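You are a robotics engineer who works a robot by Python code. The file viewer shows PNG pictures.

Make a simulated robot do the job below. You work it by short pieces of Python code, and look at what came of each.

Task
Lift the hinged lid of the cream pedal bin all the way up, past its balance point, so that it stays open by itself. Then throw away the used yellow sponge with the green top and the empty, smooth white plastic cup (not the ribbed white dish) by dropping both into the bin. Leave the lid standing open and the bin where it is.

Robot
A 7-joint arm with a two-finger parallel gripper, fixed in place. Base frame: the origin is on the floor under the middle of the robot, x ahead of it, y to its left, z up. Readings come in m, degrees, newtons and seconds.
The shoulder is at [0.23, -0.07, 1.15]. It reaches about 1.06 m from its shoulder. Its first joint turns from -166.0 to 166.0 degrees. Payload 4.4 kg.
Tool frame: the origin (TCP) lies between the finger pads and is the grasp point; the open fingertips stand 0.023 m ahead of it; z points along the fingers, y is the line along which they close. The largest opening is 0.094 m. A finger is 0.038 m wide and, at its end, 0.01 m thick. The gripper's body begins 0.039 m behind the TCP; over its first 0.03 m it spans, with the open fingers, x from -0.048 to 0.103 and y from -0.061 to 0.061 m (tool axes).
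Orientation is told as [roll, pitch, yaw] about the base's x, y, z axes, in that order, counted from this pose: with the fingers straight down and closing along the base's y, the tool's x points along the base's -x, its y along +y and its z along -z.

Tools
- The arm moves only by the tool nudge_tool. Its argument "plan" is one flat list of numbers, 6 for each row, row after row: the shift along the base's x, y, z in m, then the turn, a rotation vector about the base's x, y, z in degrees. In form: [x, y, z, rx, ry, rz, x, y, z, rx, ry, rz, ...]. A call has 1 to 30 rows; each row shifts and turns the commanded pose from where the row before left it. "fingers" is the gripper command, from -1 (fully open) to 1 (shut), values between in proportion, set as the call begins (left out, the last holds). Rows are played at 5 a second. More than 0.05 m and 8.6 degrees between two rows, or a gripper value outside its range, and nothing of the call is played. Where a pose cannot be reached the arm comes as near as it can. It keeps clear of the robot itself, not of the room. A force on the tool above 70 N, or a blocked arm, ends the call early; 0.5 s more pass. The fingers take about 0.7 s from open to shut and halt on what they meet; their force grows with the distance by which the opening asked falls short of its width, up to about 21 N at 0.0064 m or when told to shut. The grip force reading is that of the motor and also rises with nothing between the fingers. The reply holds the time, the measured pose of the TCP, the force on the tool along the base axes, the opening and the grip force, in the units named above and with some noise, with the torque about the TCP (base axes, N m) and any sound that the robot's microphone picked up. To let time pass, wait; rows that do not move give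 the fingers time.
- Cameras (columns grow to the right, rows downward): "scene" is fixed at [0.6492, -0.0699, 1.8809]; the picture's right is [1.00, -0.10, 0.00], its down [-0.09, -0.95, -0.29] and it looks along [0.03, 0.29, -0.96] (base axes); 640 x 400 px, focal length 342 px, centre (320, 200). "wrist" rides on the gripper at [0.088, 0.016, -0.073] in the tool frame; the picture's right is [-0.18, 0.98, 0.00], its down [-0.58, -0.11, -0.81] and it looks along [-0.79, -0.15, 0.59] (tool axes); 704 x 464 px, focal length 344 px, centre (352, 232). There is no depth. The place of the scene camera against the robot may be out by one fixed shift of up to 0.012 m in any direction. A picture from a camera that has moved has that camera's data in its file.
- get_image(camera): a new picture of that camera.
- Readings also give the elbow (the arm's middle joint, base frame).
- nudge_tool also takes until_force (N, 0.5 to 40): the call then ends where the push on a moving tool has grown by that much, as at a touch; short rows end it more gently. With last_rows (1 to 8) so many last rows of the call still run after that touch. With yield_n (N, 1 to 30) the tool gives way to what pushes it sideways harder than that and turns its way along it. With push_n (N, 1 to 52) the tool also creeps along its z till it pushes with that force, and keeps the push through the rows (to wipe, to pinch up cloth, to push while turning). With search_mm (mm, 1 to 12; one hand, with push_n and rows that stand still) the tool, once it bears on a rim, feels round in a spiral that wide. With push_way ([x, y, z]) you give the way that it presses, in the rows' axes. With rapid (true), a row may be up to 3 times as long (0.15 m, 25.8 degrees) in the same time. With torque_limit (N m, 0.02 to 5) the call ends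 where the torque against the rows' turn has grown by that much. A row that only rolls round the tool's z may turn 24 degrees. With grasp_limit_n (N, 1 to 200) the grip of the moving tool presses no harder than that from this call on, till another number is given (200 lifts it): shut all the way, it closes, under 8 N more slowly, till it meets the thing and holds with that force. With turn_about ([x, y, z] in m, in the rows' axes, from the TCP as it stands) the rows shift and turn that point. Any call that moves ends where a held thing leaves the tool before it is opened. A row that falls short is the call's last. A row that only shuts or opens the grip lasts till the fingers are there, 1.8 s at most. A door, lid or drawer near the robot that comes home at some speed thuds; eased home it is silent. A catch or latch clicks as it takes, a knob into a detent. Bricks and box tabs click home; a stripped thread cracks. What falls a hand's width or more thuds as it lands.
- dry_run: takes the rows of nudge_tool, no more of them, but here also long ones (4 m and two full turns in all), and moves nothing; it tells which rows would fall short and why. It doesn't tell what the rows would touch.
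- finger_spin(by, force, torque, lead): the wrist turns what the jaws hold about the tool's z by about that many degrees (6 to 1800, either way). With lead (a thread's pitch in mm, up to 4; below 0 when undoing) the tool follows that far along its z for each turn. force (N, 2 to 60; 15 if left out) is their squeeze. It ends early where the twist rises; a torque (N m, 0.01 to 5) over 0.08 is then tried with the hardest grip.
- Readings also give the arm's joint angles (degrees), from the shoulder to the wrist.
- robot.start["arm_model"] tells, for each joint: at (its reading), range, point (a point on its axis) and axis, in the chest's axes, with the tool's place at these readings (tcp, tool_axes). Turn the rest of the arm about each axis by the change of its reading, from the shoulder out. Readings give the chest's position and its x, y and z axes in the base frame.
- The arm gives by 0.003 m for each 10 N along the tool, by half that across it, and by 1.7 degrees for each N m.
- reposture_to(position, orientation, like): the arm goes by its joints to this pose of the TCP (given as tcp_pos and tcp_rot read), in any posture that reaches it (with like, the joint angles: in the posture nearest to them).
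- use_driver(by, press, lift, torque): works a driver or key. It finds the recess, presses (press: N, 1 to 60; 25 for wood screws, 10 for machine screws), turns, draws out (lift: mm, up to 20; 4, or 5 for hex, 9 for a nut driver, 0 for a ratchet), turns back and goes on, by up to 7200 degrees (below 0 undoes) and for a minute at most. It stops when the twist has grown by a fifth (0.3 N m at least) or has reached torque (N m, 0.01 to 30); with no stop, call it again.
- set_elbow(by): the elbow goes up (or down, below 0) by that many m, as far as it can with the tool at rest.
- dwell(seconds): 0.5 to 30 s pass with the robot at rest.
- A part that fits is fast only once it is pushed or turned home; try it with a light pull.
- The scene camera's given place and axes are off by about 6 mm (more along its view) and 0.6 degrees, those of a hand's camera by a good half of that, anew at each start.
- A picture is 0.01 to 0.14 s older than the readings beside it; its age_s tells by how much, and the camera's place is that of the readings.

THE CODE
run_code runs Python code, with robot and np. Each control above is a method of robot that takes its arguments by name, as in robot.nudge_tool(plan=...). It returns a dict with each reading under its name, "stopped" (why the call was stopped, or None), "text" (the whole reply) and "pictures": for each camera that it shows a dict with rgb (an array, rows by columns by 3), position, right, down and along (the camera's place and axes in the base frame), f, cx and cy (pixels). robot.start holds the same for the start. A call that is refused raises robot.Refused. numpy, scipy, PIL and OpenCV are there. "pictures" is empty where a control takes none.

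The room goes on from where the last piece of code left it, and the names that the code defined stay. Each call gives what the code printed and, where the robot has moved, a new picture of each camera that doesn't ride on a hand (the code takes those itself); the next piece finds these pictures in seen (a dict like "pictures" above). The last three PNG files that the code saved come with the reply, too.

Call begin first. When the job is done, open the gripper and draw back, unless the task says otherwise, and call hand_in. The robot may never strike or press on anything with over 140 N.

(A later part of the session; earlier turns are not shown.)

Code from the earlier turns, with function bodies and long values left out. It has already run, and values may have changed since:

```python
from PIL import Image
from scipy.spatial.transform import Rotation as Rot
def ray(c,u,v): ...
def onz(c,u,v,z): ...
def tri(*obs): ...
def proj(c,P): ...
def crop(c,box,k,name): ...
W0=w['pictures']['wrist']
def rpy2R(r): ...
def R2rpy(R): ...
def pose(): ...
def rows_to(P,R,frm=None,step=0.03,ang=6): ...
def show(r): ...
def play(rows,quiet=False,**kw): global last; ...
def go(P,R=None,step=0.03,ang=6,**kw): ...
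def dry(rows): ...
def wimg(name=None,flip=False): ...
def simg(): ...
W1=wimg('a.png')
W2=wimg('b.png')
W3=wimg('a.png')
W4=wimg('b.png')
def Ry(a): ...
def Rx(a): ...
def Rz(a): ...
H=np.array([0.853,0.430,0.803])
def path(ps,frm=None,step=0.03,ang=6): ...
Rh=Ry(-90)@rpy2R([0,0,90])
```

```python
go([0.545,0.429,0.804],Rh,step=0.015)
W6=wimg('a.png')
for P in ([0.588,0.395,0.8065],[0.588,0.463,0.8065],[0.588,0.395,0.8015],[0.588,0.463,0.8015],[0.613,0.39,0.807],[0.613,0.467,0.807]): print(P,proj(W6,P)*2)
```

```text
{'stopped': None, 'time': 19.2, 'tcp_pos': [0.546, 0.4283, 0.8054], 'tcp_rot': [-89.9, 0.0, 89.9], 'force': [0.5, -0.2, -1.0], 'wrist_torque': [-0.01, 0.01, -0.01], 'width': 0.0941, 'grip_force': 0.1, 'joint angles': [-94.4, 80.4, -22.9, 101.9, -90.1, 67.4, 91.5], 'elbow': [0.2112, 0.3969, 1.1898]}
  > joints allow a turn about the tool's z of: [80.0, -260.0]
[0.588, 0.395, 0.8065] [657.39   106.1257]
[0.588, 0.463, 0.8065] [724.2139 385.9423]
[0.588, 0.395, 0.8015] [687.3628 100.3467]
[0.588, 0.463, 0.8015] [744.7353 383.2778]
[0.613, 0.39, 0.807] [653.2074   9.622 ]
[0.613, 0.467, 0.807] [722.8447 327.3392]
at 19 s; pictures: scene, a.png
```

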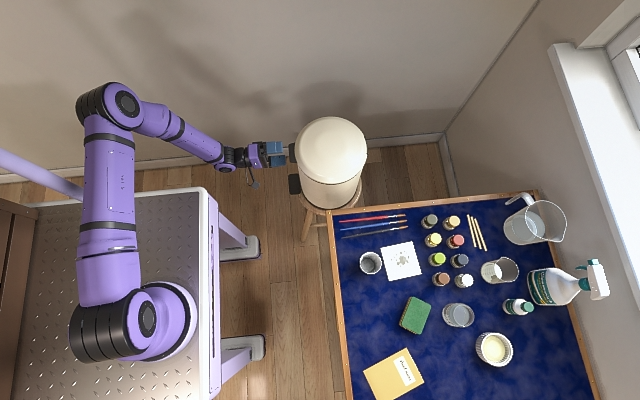

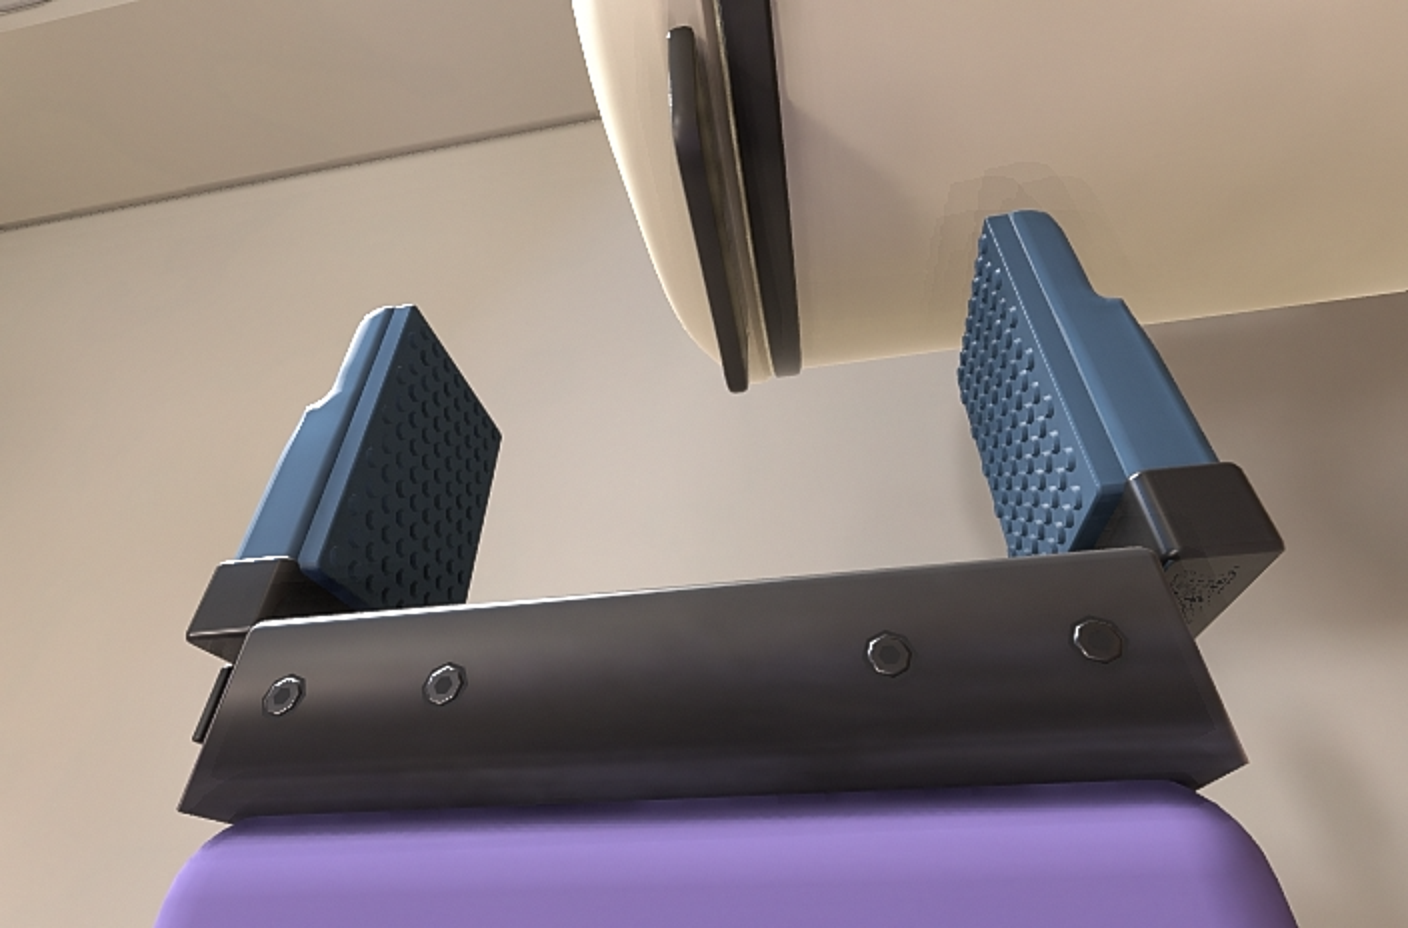

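```python
P,R=pose()
for sx in(1,-1):
    for sy in(-1,1): print(sx,sy,proj(W6,P+R@np.array([0.019*sx,0.047*sy,0.023]))*2)
def fing(wd): return float(np.clip(1-2*wd/0.094,-1,1))
play([[0]*6]*3,fingers=fing(0.016),quiet=True)
go([0.558,0.429,0.8035],Rh,step=0.006)
W7=wimg('a.png')
```

```text
1 -1 [415.2512 292.0279]
1 1 [980.8619 201.7821]
-1 -1 [505.6896 428.4971]
-1 1 [954.7884 372.2525]
{'stopped': None, 'time': 21.3, 'tcp_pos': [0.5581, 0.4284, 0.8037], 'tcp_rot': [-90.2, -0.4, 89.8], 'force': [0.4, 0.0, -0.1], 'wrist_torque': [0.03, -0.03, -0.01], 'width': 0.0159, 'grip_force': 0.1, 'joint angles': [-93.6, 80.9, -23.4, 101.1, -90.6, 67.2, 91.7], 'elbow': [0.2173, 0.3982, 1.1865]}
  > joints allow a turn about the tool's z of: [80.0, -260.0]
at 21 s; pictures: scene, a.png
```

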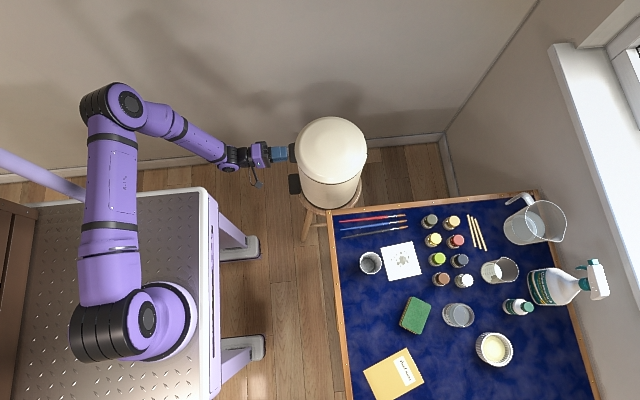

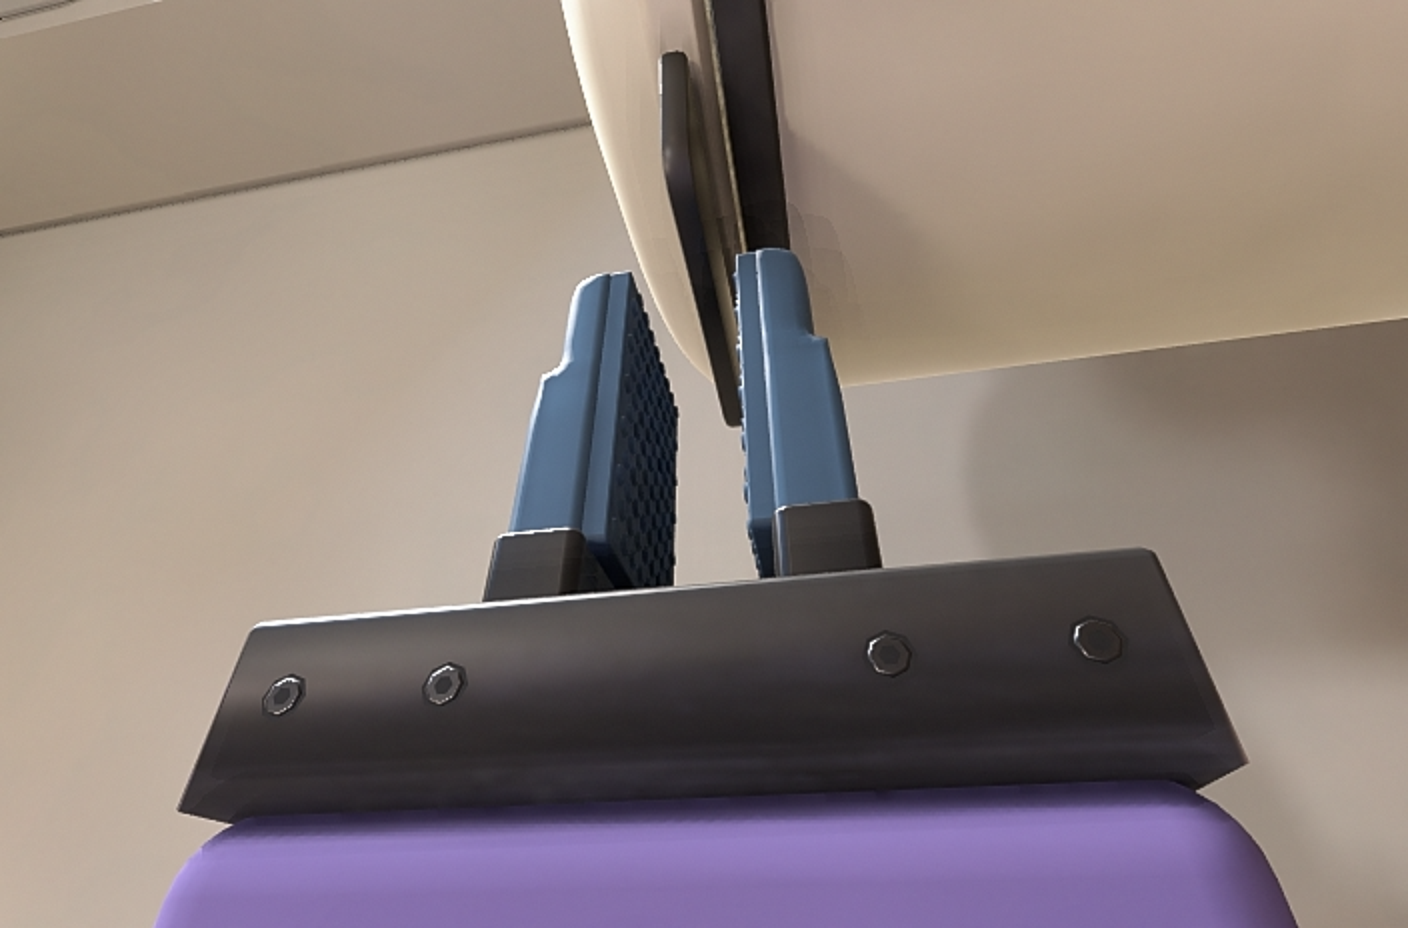

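```python
go([0.578,0.429,0.8035],Rh,step=0.003,until_force=2.5)
W8=wimg('a.png')
```

```text
{'stopped': None, 'time': 23.2, 'tcp_pos': [0.5772, 0.4289, 0.804], 'tcp_rot': [-90.0, 0.3, 89.9], 'force': [0.5, -0.3, -0.8], 'wrist_torque': [-0.02, -0.01, -0.01], 'width': 0.0159, 'grip_force': 0.1, 'joint angles': [-92.3, 81.3, -24.4, 100.4, -92.3, 66.1, 91.6], 'elbow': [0.2289, 0.3982, 1.1857]}
  > joints allow a turn about the tool's z of: [80.0, -260.0]
at 23 s; pictures: scene, a.png
```

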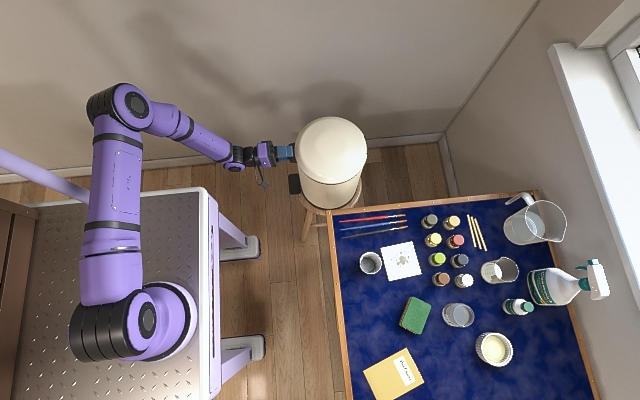

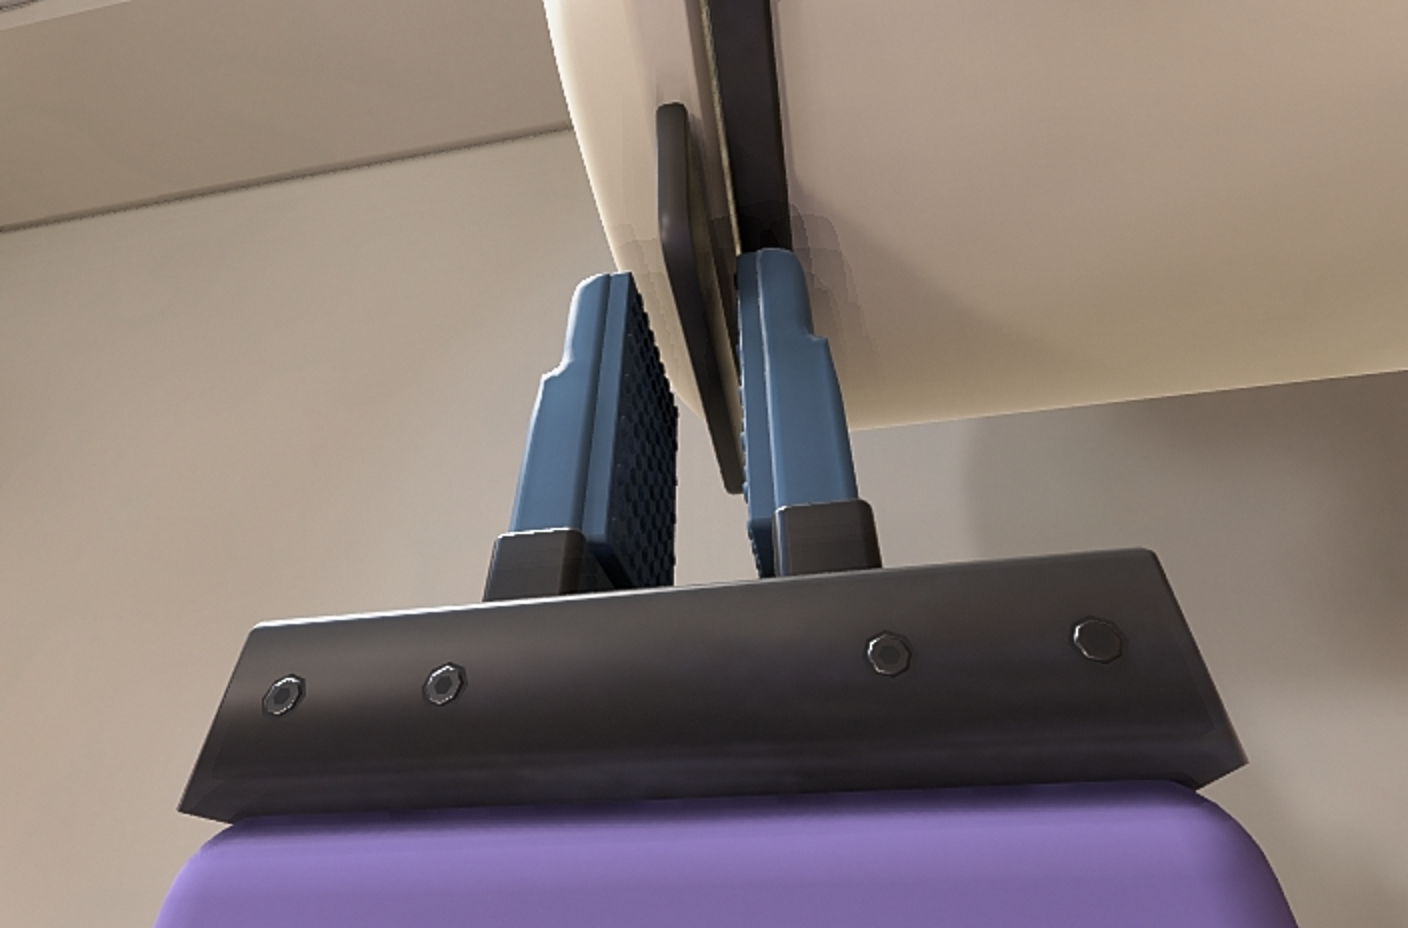

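```python
rad=0.273
def arcpose(a,r=None,lag=0,off=0.0):
    r=rad if r is None else r
    return H+Ry(a)@np.array([-r,-0.001,0.0005+off]),Ry(a-lag)@Rh
def arc(a0,a1,da=1.5,**kw):
    n=int(np.ceil(abs(a1-a0)/da))
    return play(path([arcpose(a) for a in np.linspace(a0,a1,n+1)[1:]]),**kw)
go(*arcpose(0),step=0.002,until_force=2.5)
arc(0,15,1.0)
W9=wimg('a.png')
print(robot.dwell(seconds=0.6)['force'])
```

```text
{'stopped': None, 'time': 24.0, 'tcp_pos': [0.5797, 0.4292, 0.8044], 'tcp_rot': [-90.0, 0.3, 89.9], 'force': [0.0, -0.5, -0.1], 'wrist_torque': [0.01, 0.03, 0.01], 'width': 0.0159, 'grip_force': 0.1, 'joint angles': [-92.1, 81.4, -24.5, 100.2, -92.5, 66.0, 91.6], 'elbow': [0.2309, 0.3999, 1.1826]}
  > joints allow a turn about the tool's z of: [80.0, -260.0]
{'stopped': None, 'time': 27.3, 'tcp_pos': [0.5889, 0.43, 0.8721], 'tcp_rot': [-75.1, -0.1, 90.6], 'force': [-1.1, -0.4, -1.3], 'wrist_torque': [0.02, -0.01, 0.0], 'width': 0.0164, 'grip_force': 0.6, 'joint angles': [-89.4, 67.0, -24.1, 109.4, -99.4, 52.5, 88.6], 'elbow': [0.2524, 0.3748, 1.2985]}
  > joints allow a turn about the tool's z of: [90.0, -260.0]
[-0.6, -0.5, -0.8]
at 28 s; pictures: scene, a.png
```

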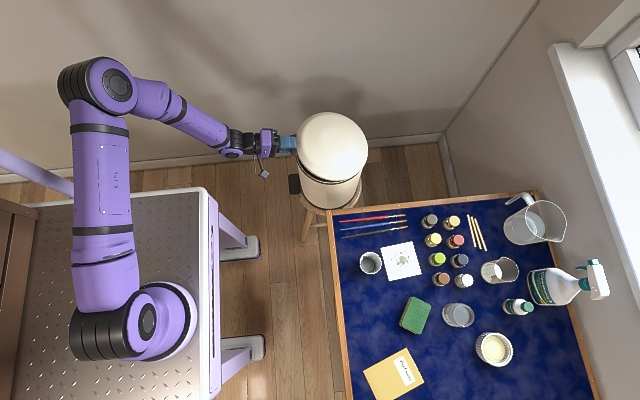

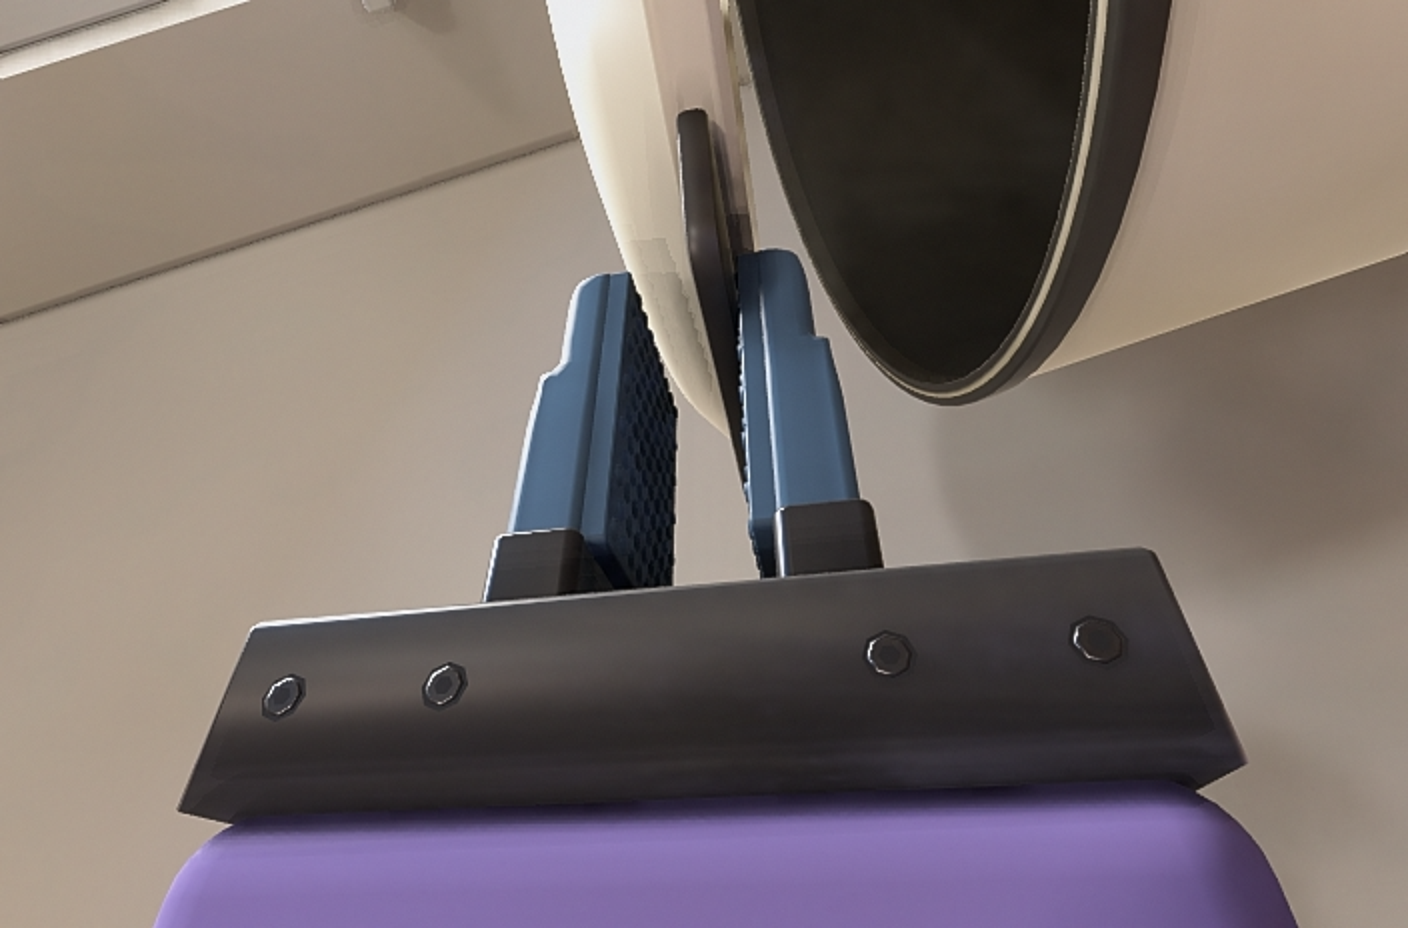

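```python
arc(15,30,1.25)
Wa=wimg()
arc(30,45,1.25)
Wb=wimg()
print(robot.dwell(seconds=0.6)['force'])
def strip(cs,box,k,name):
    ims=[Image.fromarray(c['rgb']).crop(box) for c in cs]
    o=Image.new('RGB',(sum(i.width for i in ims),ims[0].height))
    x=0
    for i in ims: o.paste(i,(x,0)); x+=i.width
    o.resize((o.width*k,o.height*k),Image.BICUBIC).save(name)
strip([W9,Wa,Wb],(280,30,430,280),3,'a.png')
```

```text
{'stopped': None, 'time': 31.4, 'tcp_pos': [0.6184, 0.4268, 0.9406], 'tcp_rot': [-59.9, -0.2, 89.6], 'force': [-1.1, 0.2, -0.6], 'wrist_torque': [0.0, 0.02, 0.0], 'width': 0.0164, 'grip_force': 0.3, 'joint angles': [-83.5, 53.7, -23.6, 112.1, -97.8, 37.7, 75.4], 'elbow': [0.2931, 0.3231, 1.3941]}
  > joints allow a turn about the tool's z of: [100.0, -250.0]
{'stopped': None, 'time': 34.3, 'tcp_pos': [0.6613, 0.4319, 0.9977], 'tcp_rot': [-44.9, -0.2, 90.1], 'force': [-0.9, -0.7, -0.1], 'wrist_torque': [-0.01, 0.01, 0.02], 'width': 0.0165, 'grip_force': 0.7, 'joint angles': [-72.3, 44.1, -17.9, 108.2, -79.5, 26.5, 44.4], 'elbow': [0.3509, 0.2629, 1.4576]}
  > joints allow a turn about the tool's z of: [250.0, -210.0]
[-0.9, 0.5, -0.3]
at 35 s; pictures: scene, a.png
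```

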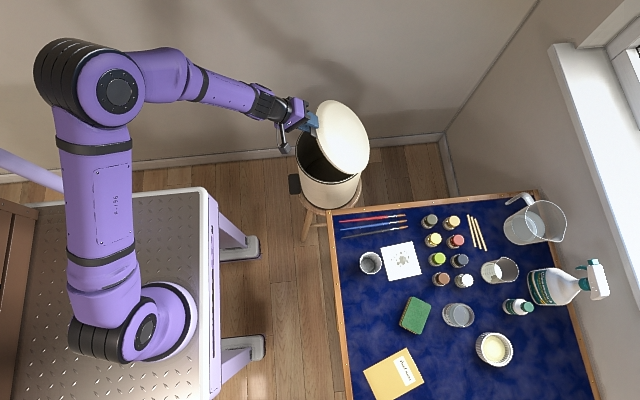

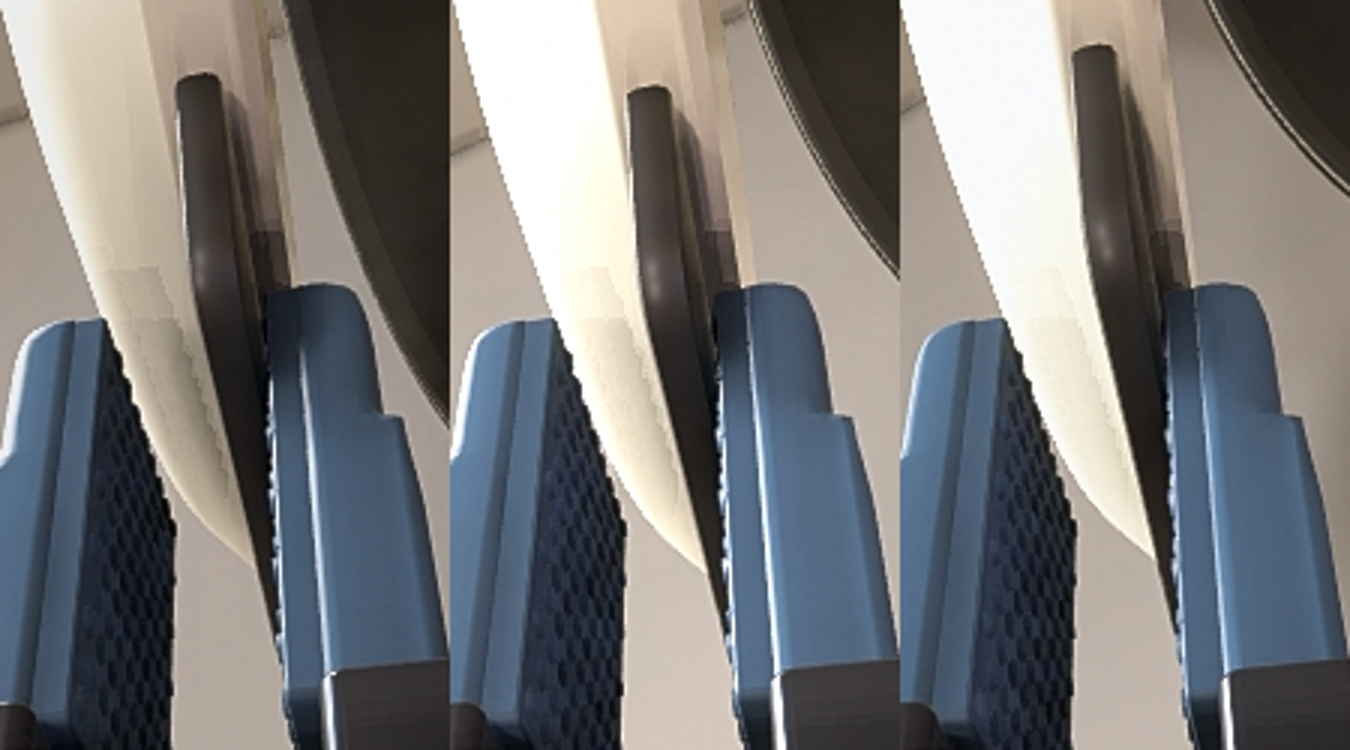

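```python
arc(45,62,1.25)
Wc=wimg()
arc(62,80,1.25)
Wd=wimg('b.png')
print(robot.dwell(seconds=0.6)['force'])
strip([Wb,Wc,Wd],(280,30,430,280),3,'a.png')
```

```text
{'stopped': None, 'time': 37.9, 'tcp_pos': [0.725, 0.4266, 1.045], 'tcp_rot': [-28.3, -0.1, 89.8], 'force': [0.2, -0.4, -0.4], 'wrist_torque': [0.02, 0.0, 0.01], 'width': 0.0164, 'grip_force': 0.4, 'joint angles': [-47.1, 40.3, 4.7, 97.5, -49.3, 33.1, 0.4], 'elbow': [0.4537, 0.1781, 1.4778]}
  > joints allow a turn about the tool's z of: [260.0, -180.0]
{'stopped': None, 'time': 41.4, 'tcp_pos': [0.8052, 0.429, 1.0704], 'tcp_rot': [-9.9, 0.1, 90.3], 'force': [0.3, 0.5, -0.1], 'wrist_torque': [-0.01, 0.0, -0.01], 'width': 0.0162, 'grip_force': 0.0, 'joint angles': [-29.8, 48.6, 21.9, 76.5, -29.4, 53.1, -29.4], 'elbow': [0.547, 0.1303, 1.4288]}
  > joints allow a turn about the tool's z of: [250.0, -160.0]
[-0.4, -0.4, -0.1]
at 42 s; pictures: scene, b.png, a.png
```

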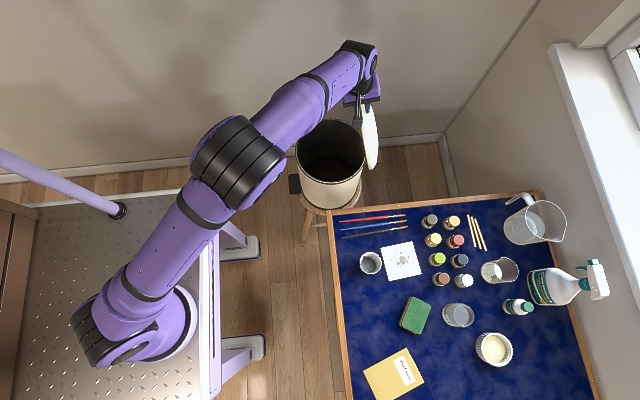

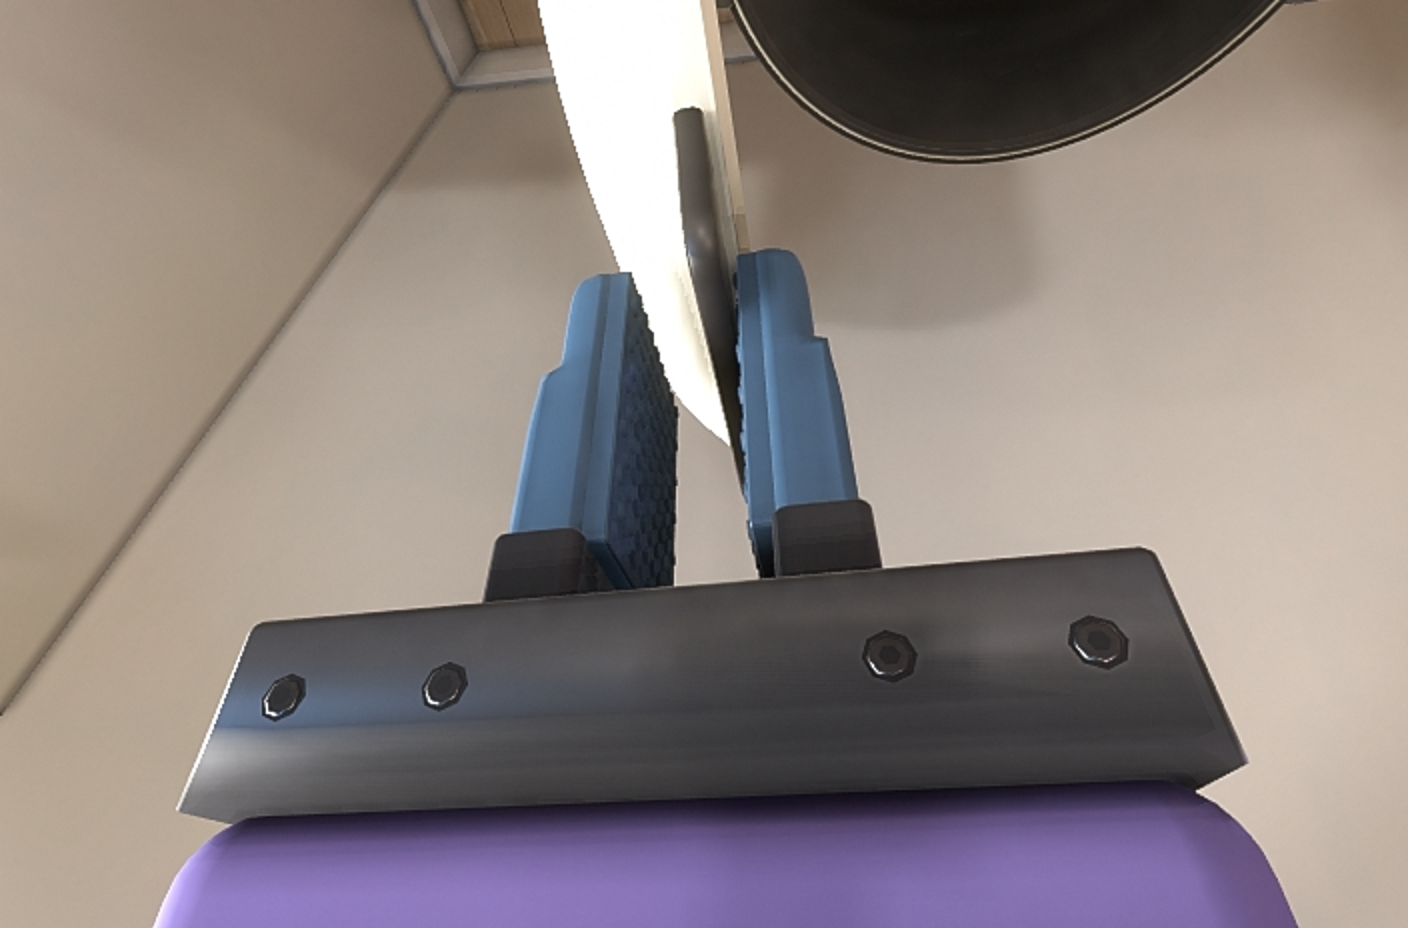

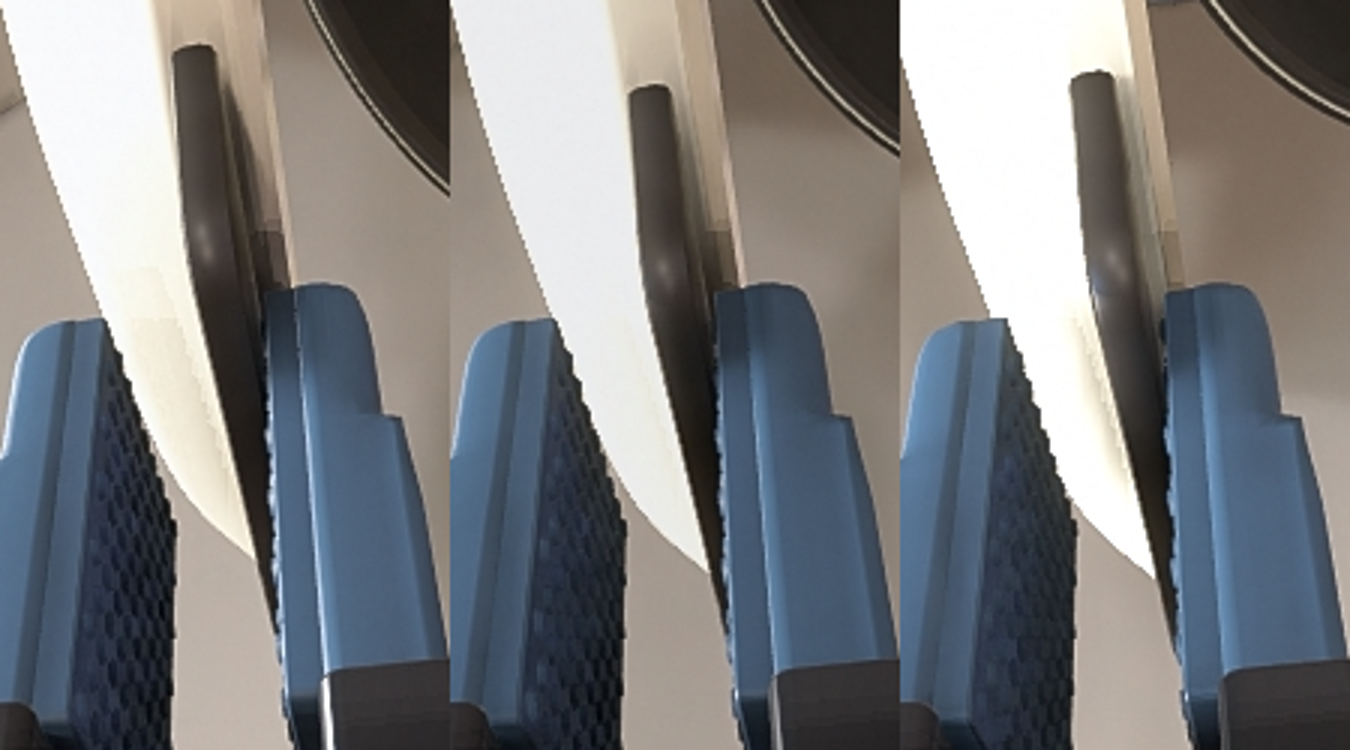

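```python
arc(80,88,0.8)
We=wimg()
arc(88,94,0.6,until_force=2.5)
print(robot.dwell(seconds=1.0)['force'])
Wf=wimg('b.png')
strip([Wd,We,Wf],(280,30,430,280),3,'a.png')
```

```text
{'stopped': None, 'time': 44.9, 'tcp_pos': [0.8446, 0.4302, 1.0755], 'tcp_rot': [-1.6, 0.0, 89.9], 'force': [0.3, 1.1, -0.5], 'wrist_torque': [0.0, 0.0, 0.03], 'width': 0.0162, 'grip_force': 0.0, 'joint angles': [-27.1, 54.9, 25.4, 63.6, -24.2, 65.0, -37.4], 'elbow': [0.5796, 0.1301, 1.3881]}
  > joints allow a turn about the tool's z of: [240.0, -150.0]
{'stopped': None, 'time': 47.4, 'tcp_pos': [0.8723, 0.4287, 1.0765], 'tcp_rot': [3.8, -0.2, 89.9], 'force': [0.1, 0.3, 0.1], 'wrist_torque': [0.0, 0.0, 0.01], 'width': 0.0162, 'grip_force': 0.0, 'joint angles': [-26.4, 60.3, 26.9, 52.7, -21.5, 74.0, -42.2], 'elbow': [0.5997, 0.1341, 1.3497]}
  > joints allow a turn about the tool's z of: [240.0, -140.0]
[0.7, 0.2, 0.4]
at 48 s; pictures: scene, b.png, a.png
```

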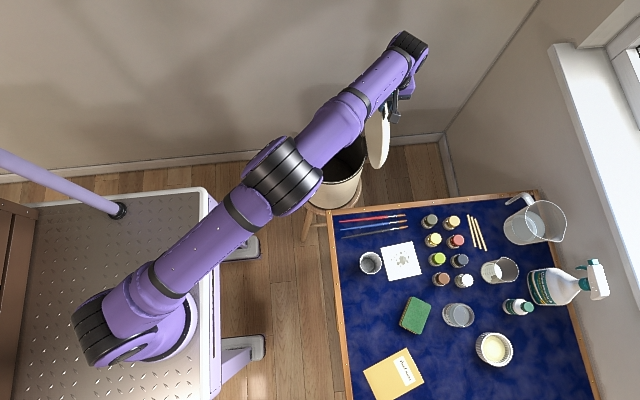

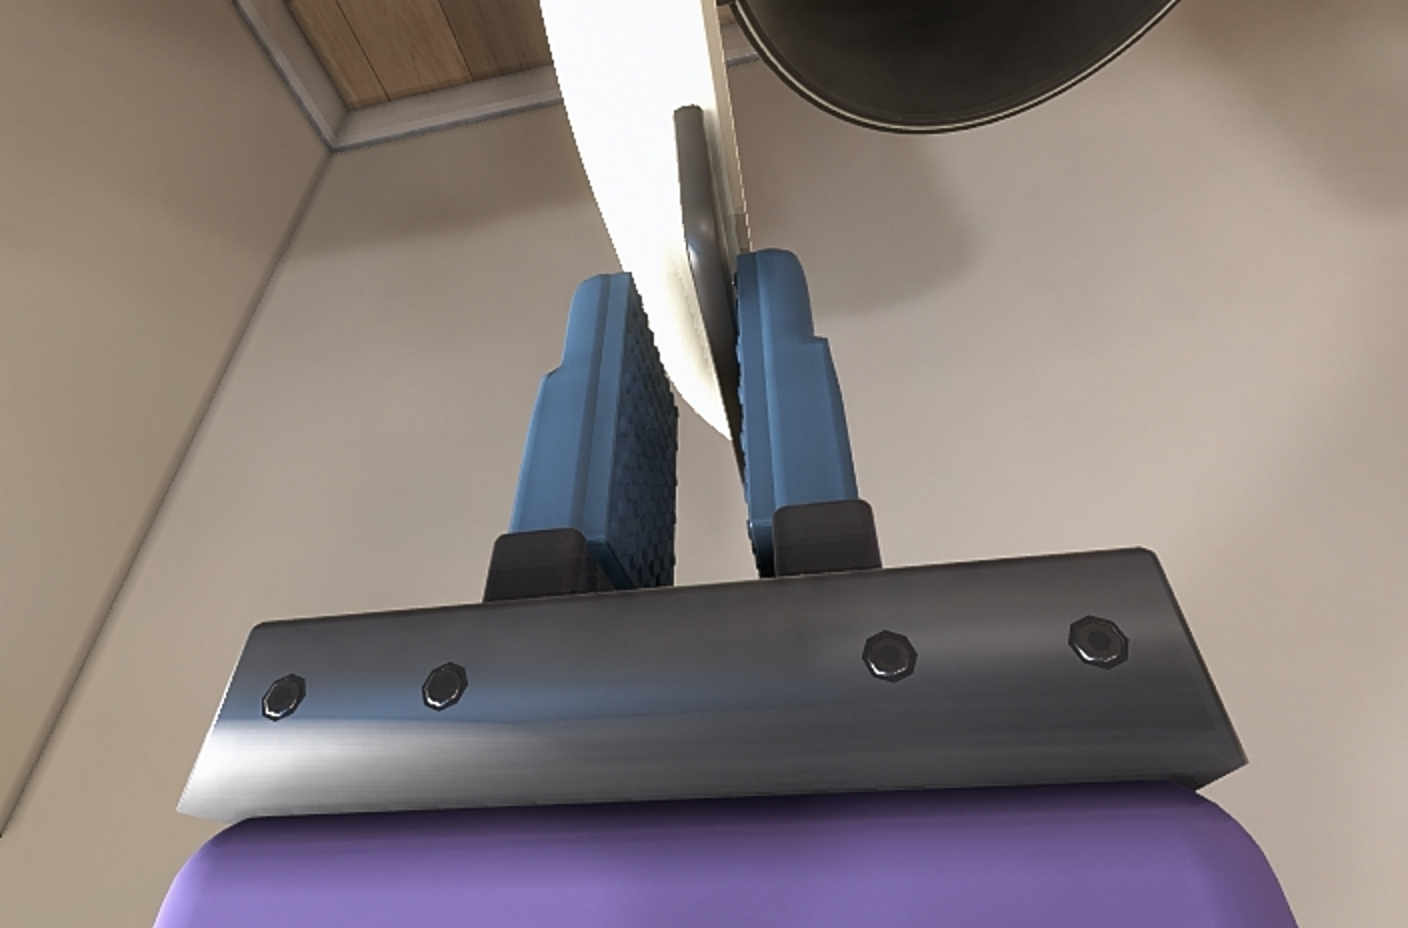

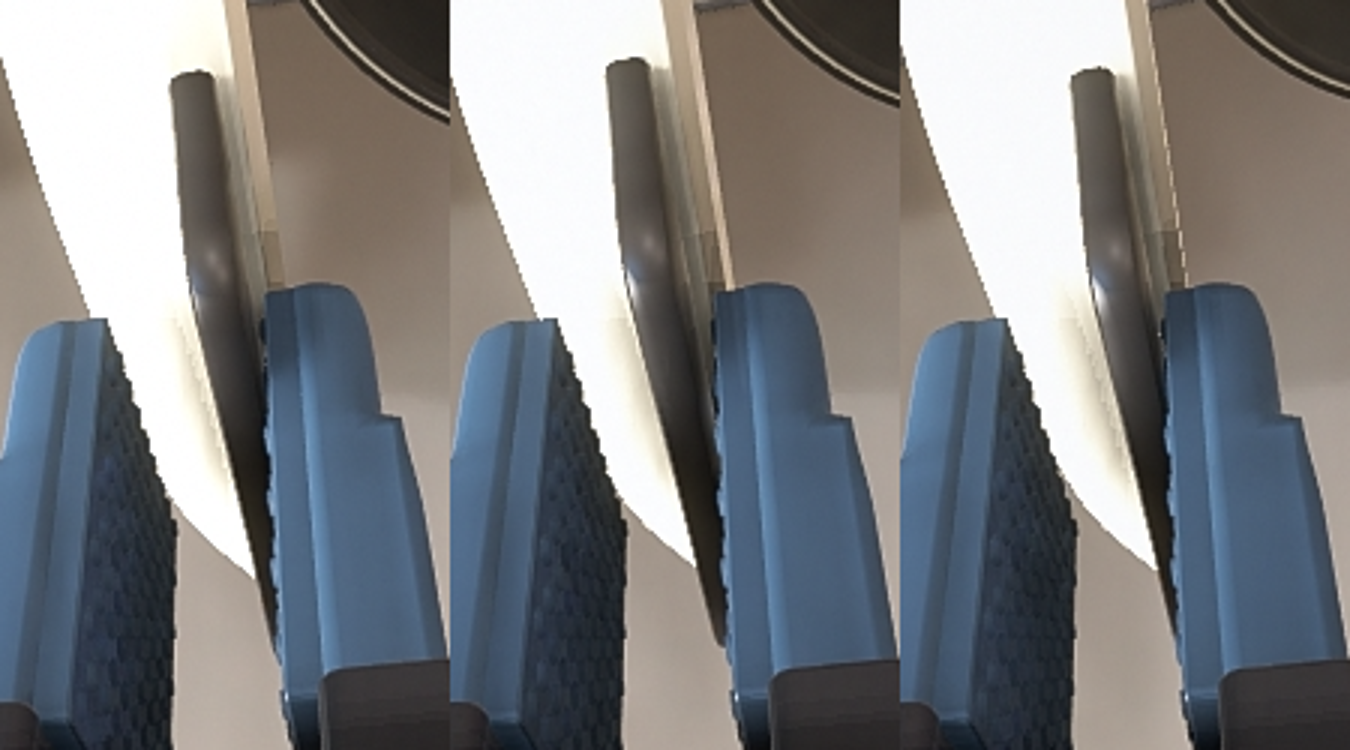

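```python
def arc2(a0,a1,da=0.5,**kw):
    n=int(np.ceil(abs(a1-a0)/da))
    return play(path([arcpose(a,lag=max(0,a-94)) for a in np.linspace(a0,a1,n+1)[1:]]),**kw)
ims=[]
for a0,a1 in((94,97),(97,100)):
    r=arc2(a0,a1,until_force=2.0)
    print(robot.dwell(seconds=1.0)['force'])
    ims.append(wimg('b.png'))
    if r['stopped']: break
strip([Wf]+ims,(280,30,430,280),3,'a.png')
```

```text
{'stopped': "stopped in row 6: the force on the tool changed by as much as was asked; the commanded pose now lies on the row's line, as far along as the tool got", 'time': 50.4, 'tcp_pos': [0.8847, 0.4286, 1.0736], 'tcp_rot': [4.0, 0.3, 90.0], 'force': [-1.6, -1.0, -0.5], 'wrist_torque': [-0.01, 0.02, 0.03], 'width': 0.0168, 'grip_force': 0.5, 'joint angles': [-26.9, 62.4, 26.5, 48.3, -21.7, 76.4, -43.4], 'elbow': [0.6028, 0.1405, 1.3354]}
  > joints allow a turn about the tool's z of: [240.0, -140.0]
  > stopped in row 6: the force on the tool changed by as much as was asked; the commanded pose now lies on the row's line, as far along as the tool got
[-0.8, -0.1, 0.2]
at 51 s; pictures: scene, b.png, a.png
```

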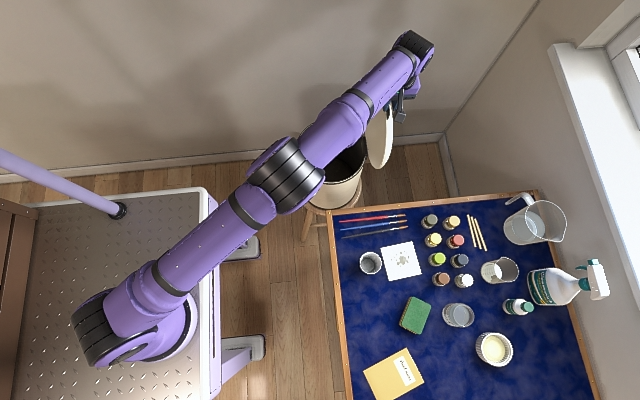

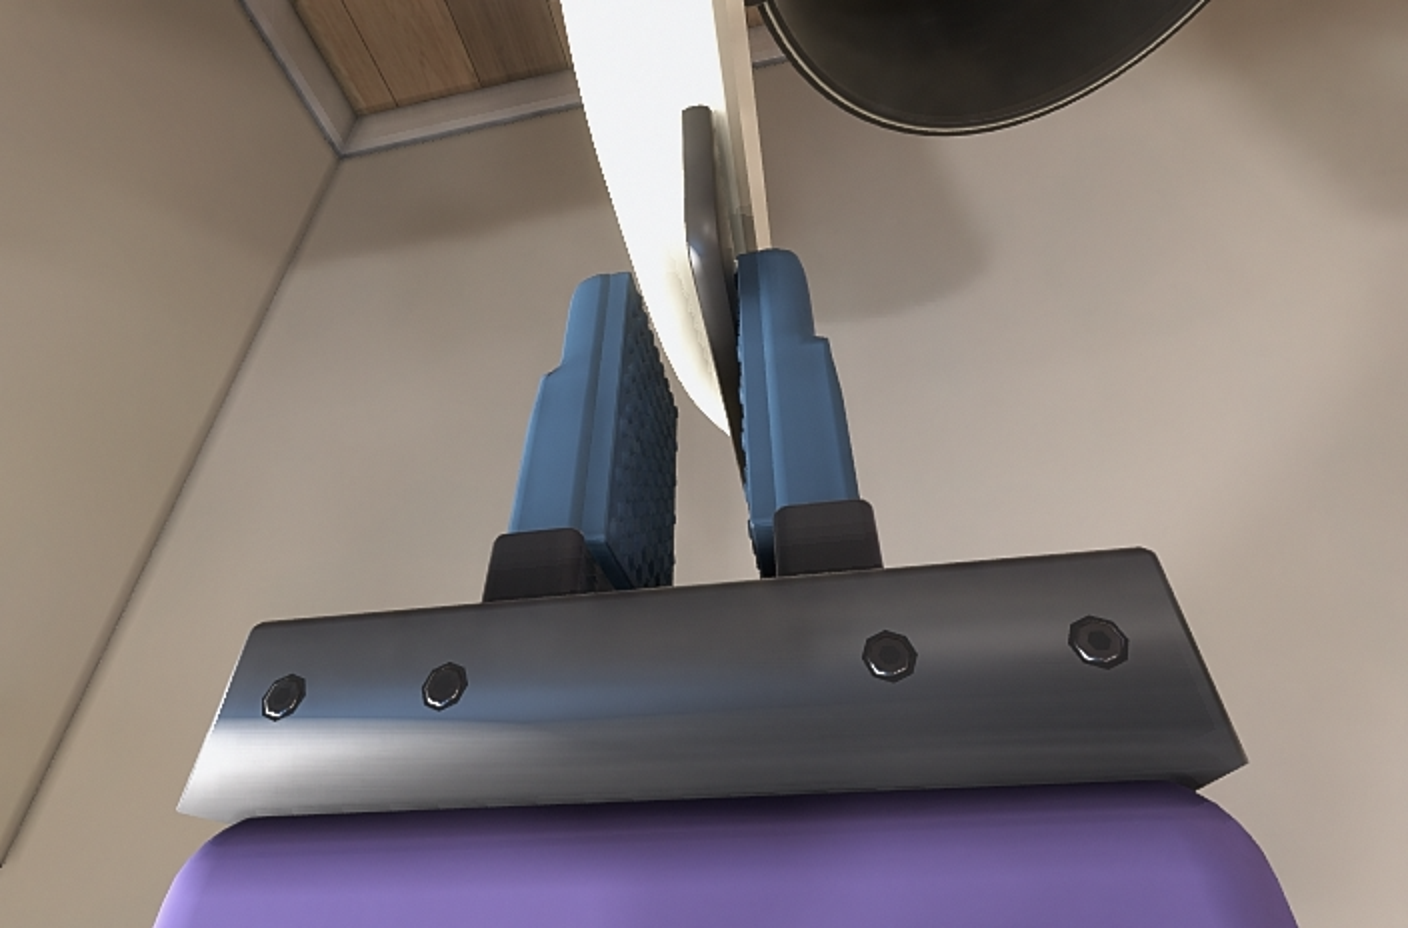

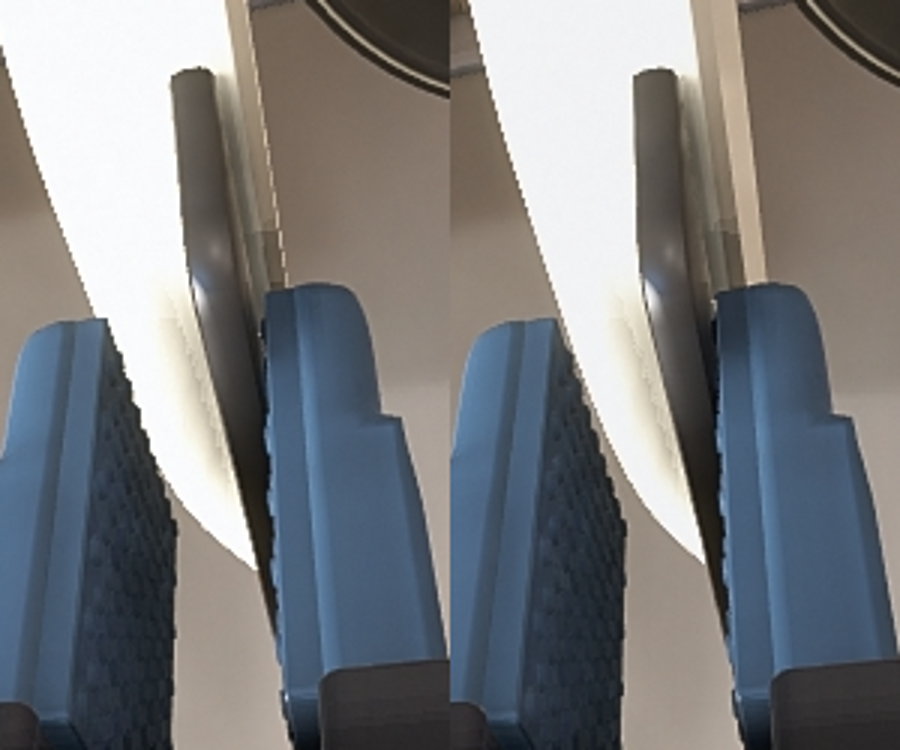

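```python
r=robot.dwell(seconds=2.0);print(r['force'],r['width'],r['grip_force'],r['tcp_pos'])
Wg=wimg()
play([[-0.001,0,0,0,0,0]]*6,quiet=True)
r=robot.dwell(seconds=2.0);print(r['force'],r['width'],r['grip_force'],r['tcp_pos']);last=r
Wh=wimg()
for i in range(8):
    play([[0.001,0,0,0,0,0]],quiet=True)
    r=robot.dwell(seconds=1.0);last=r;print(i,r['force'],r['width'],r['grip_force'],r['tcp_pos'])
    if r['force'][0]<-1.4: break
Wi=wimg()
strip([Wg,Wh,Wi],(280,0,480,280),2,'a.png')
```

```text
[-1.2, 1.0, -0.1] 0.0161 0.9 [0.8859, 0.4292, 1.0735]
[-0.8, 0.8, -1.0] 0.0163 0.1 [0.8791, 0.428, 1.0733]
0 [0.3, 0.2, -0.2] 0.0163 0.1 [0.8801, 0.4293, 1.0735]
1 [0.7, -1.4, -0.1] 0.0163 0.1 [0.8801, 0.4294, 1.0735]
2 [-0.4, -0.6, -0.1] 0.0163 0.1 [0.8822, 0.4281, 1.073]
3 [0.3, 0.8, 0.4] 0.0163 0.0 [0.8833, 0.4281, 1.0737]
4 [0.0, -0.3, -0.7] 0.0163 0.1 [0.8839, 0.4285, 1.074]
5 [-0.5, 1.4, 1.0] 0.0164 1.0 [0.885, 0.4295, 1.0717]
6 [-2.7, -0.3, -0.5] 0.0168 1.4 [0.8853, 0.4297, 1.0718]
at 67 s; pictures: scene, a.png
```

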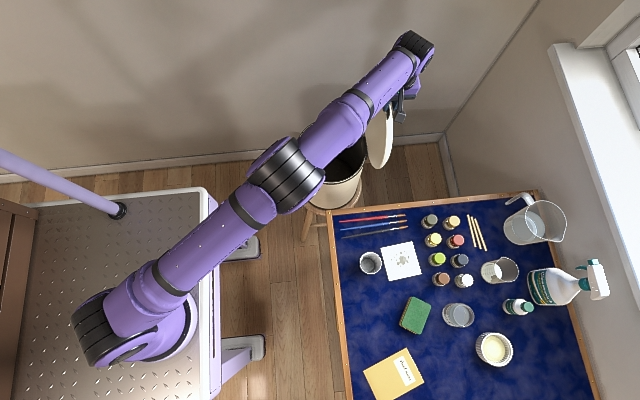

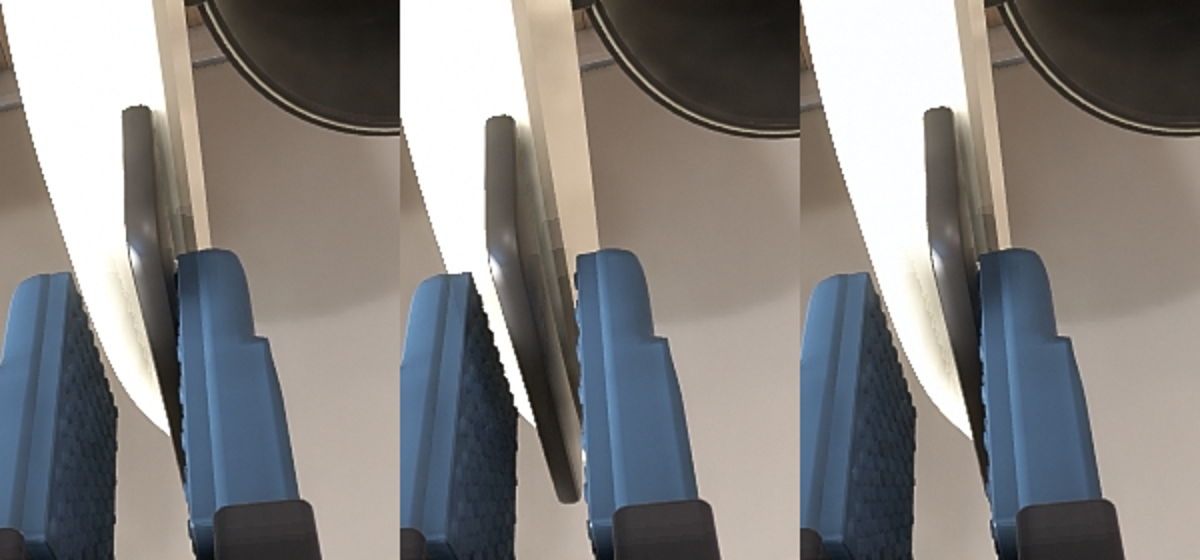

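```python
play([[-0.002,0,0,0,0,0]]*3,quiet=True)
play([[0]*6]*3,fingers=fing(0.04),quiet=True)
play([[0.0005,0,0.008,0,0,0]]*6)
rows=path([([0.80,0.36,1.17],rpy2R([0,0,90])),([0.72,0.20,1.15],rpy2R([0,0,90]))])
dry(rows)
play(rows,fingers=-1)
Wj=wimg('a.png')
```

```text
{'stopped': None, 'time': 70.9, 'tcp_pos': [0.883, 0.4286, 1.1223], 'tcp_rot': [3.8, 0.4, 90.1], 'force': [-0.1, -0.8, -0.3], 'wrist_torque': [0.0, -0.02, -0.03], 'width': 0.0401, 'grip_force': 0.0, 'joint angles': [-27.4, 60.2, 26.6, 45.6, -20.9, 80.9, -43.9], 'elbow': [0.5972, 0.1424, 1.3497]}
  > joints allow a turn about the tool's z of: [230.0, -140.0]
every row is in reach
{'stopped': None, 'time': 73.4, 'tcp_pos': [0.7199, 0.2019, 1.15], 'tcp_rot': [0.1, -0.5, 90.0], 'force': [0.4, 0.0, 0.3], 'wrist_torque': [-0.01, -0.01, -0.01], 'width': 0.0942, 'grip_force': 0.0, 'joint angles': [-5.4, 24.9, 29.6, 108.2, -15.1, 50.6, -47.6], 'elbow': [0.458, -0.0278, 1.5567]}
  > joints allow a turn about the tool's z of: [290.0, -170.0]
at 73 s; pictures: scene, a.png
```

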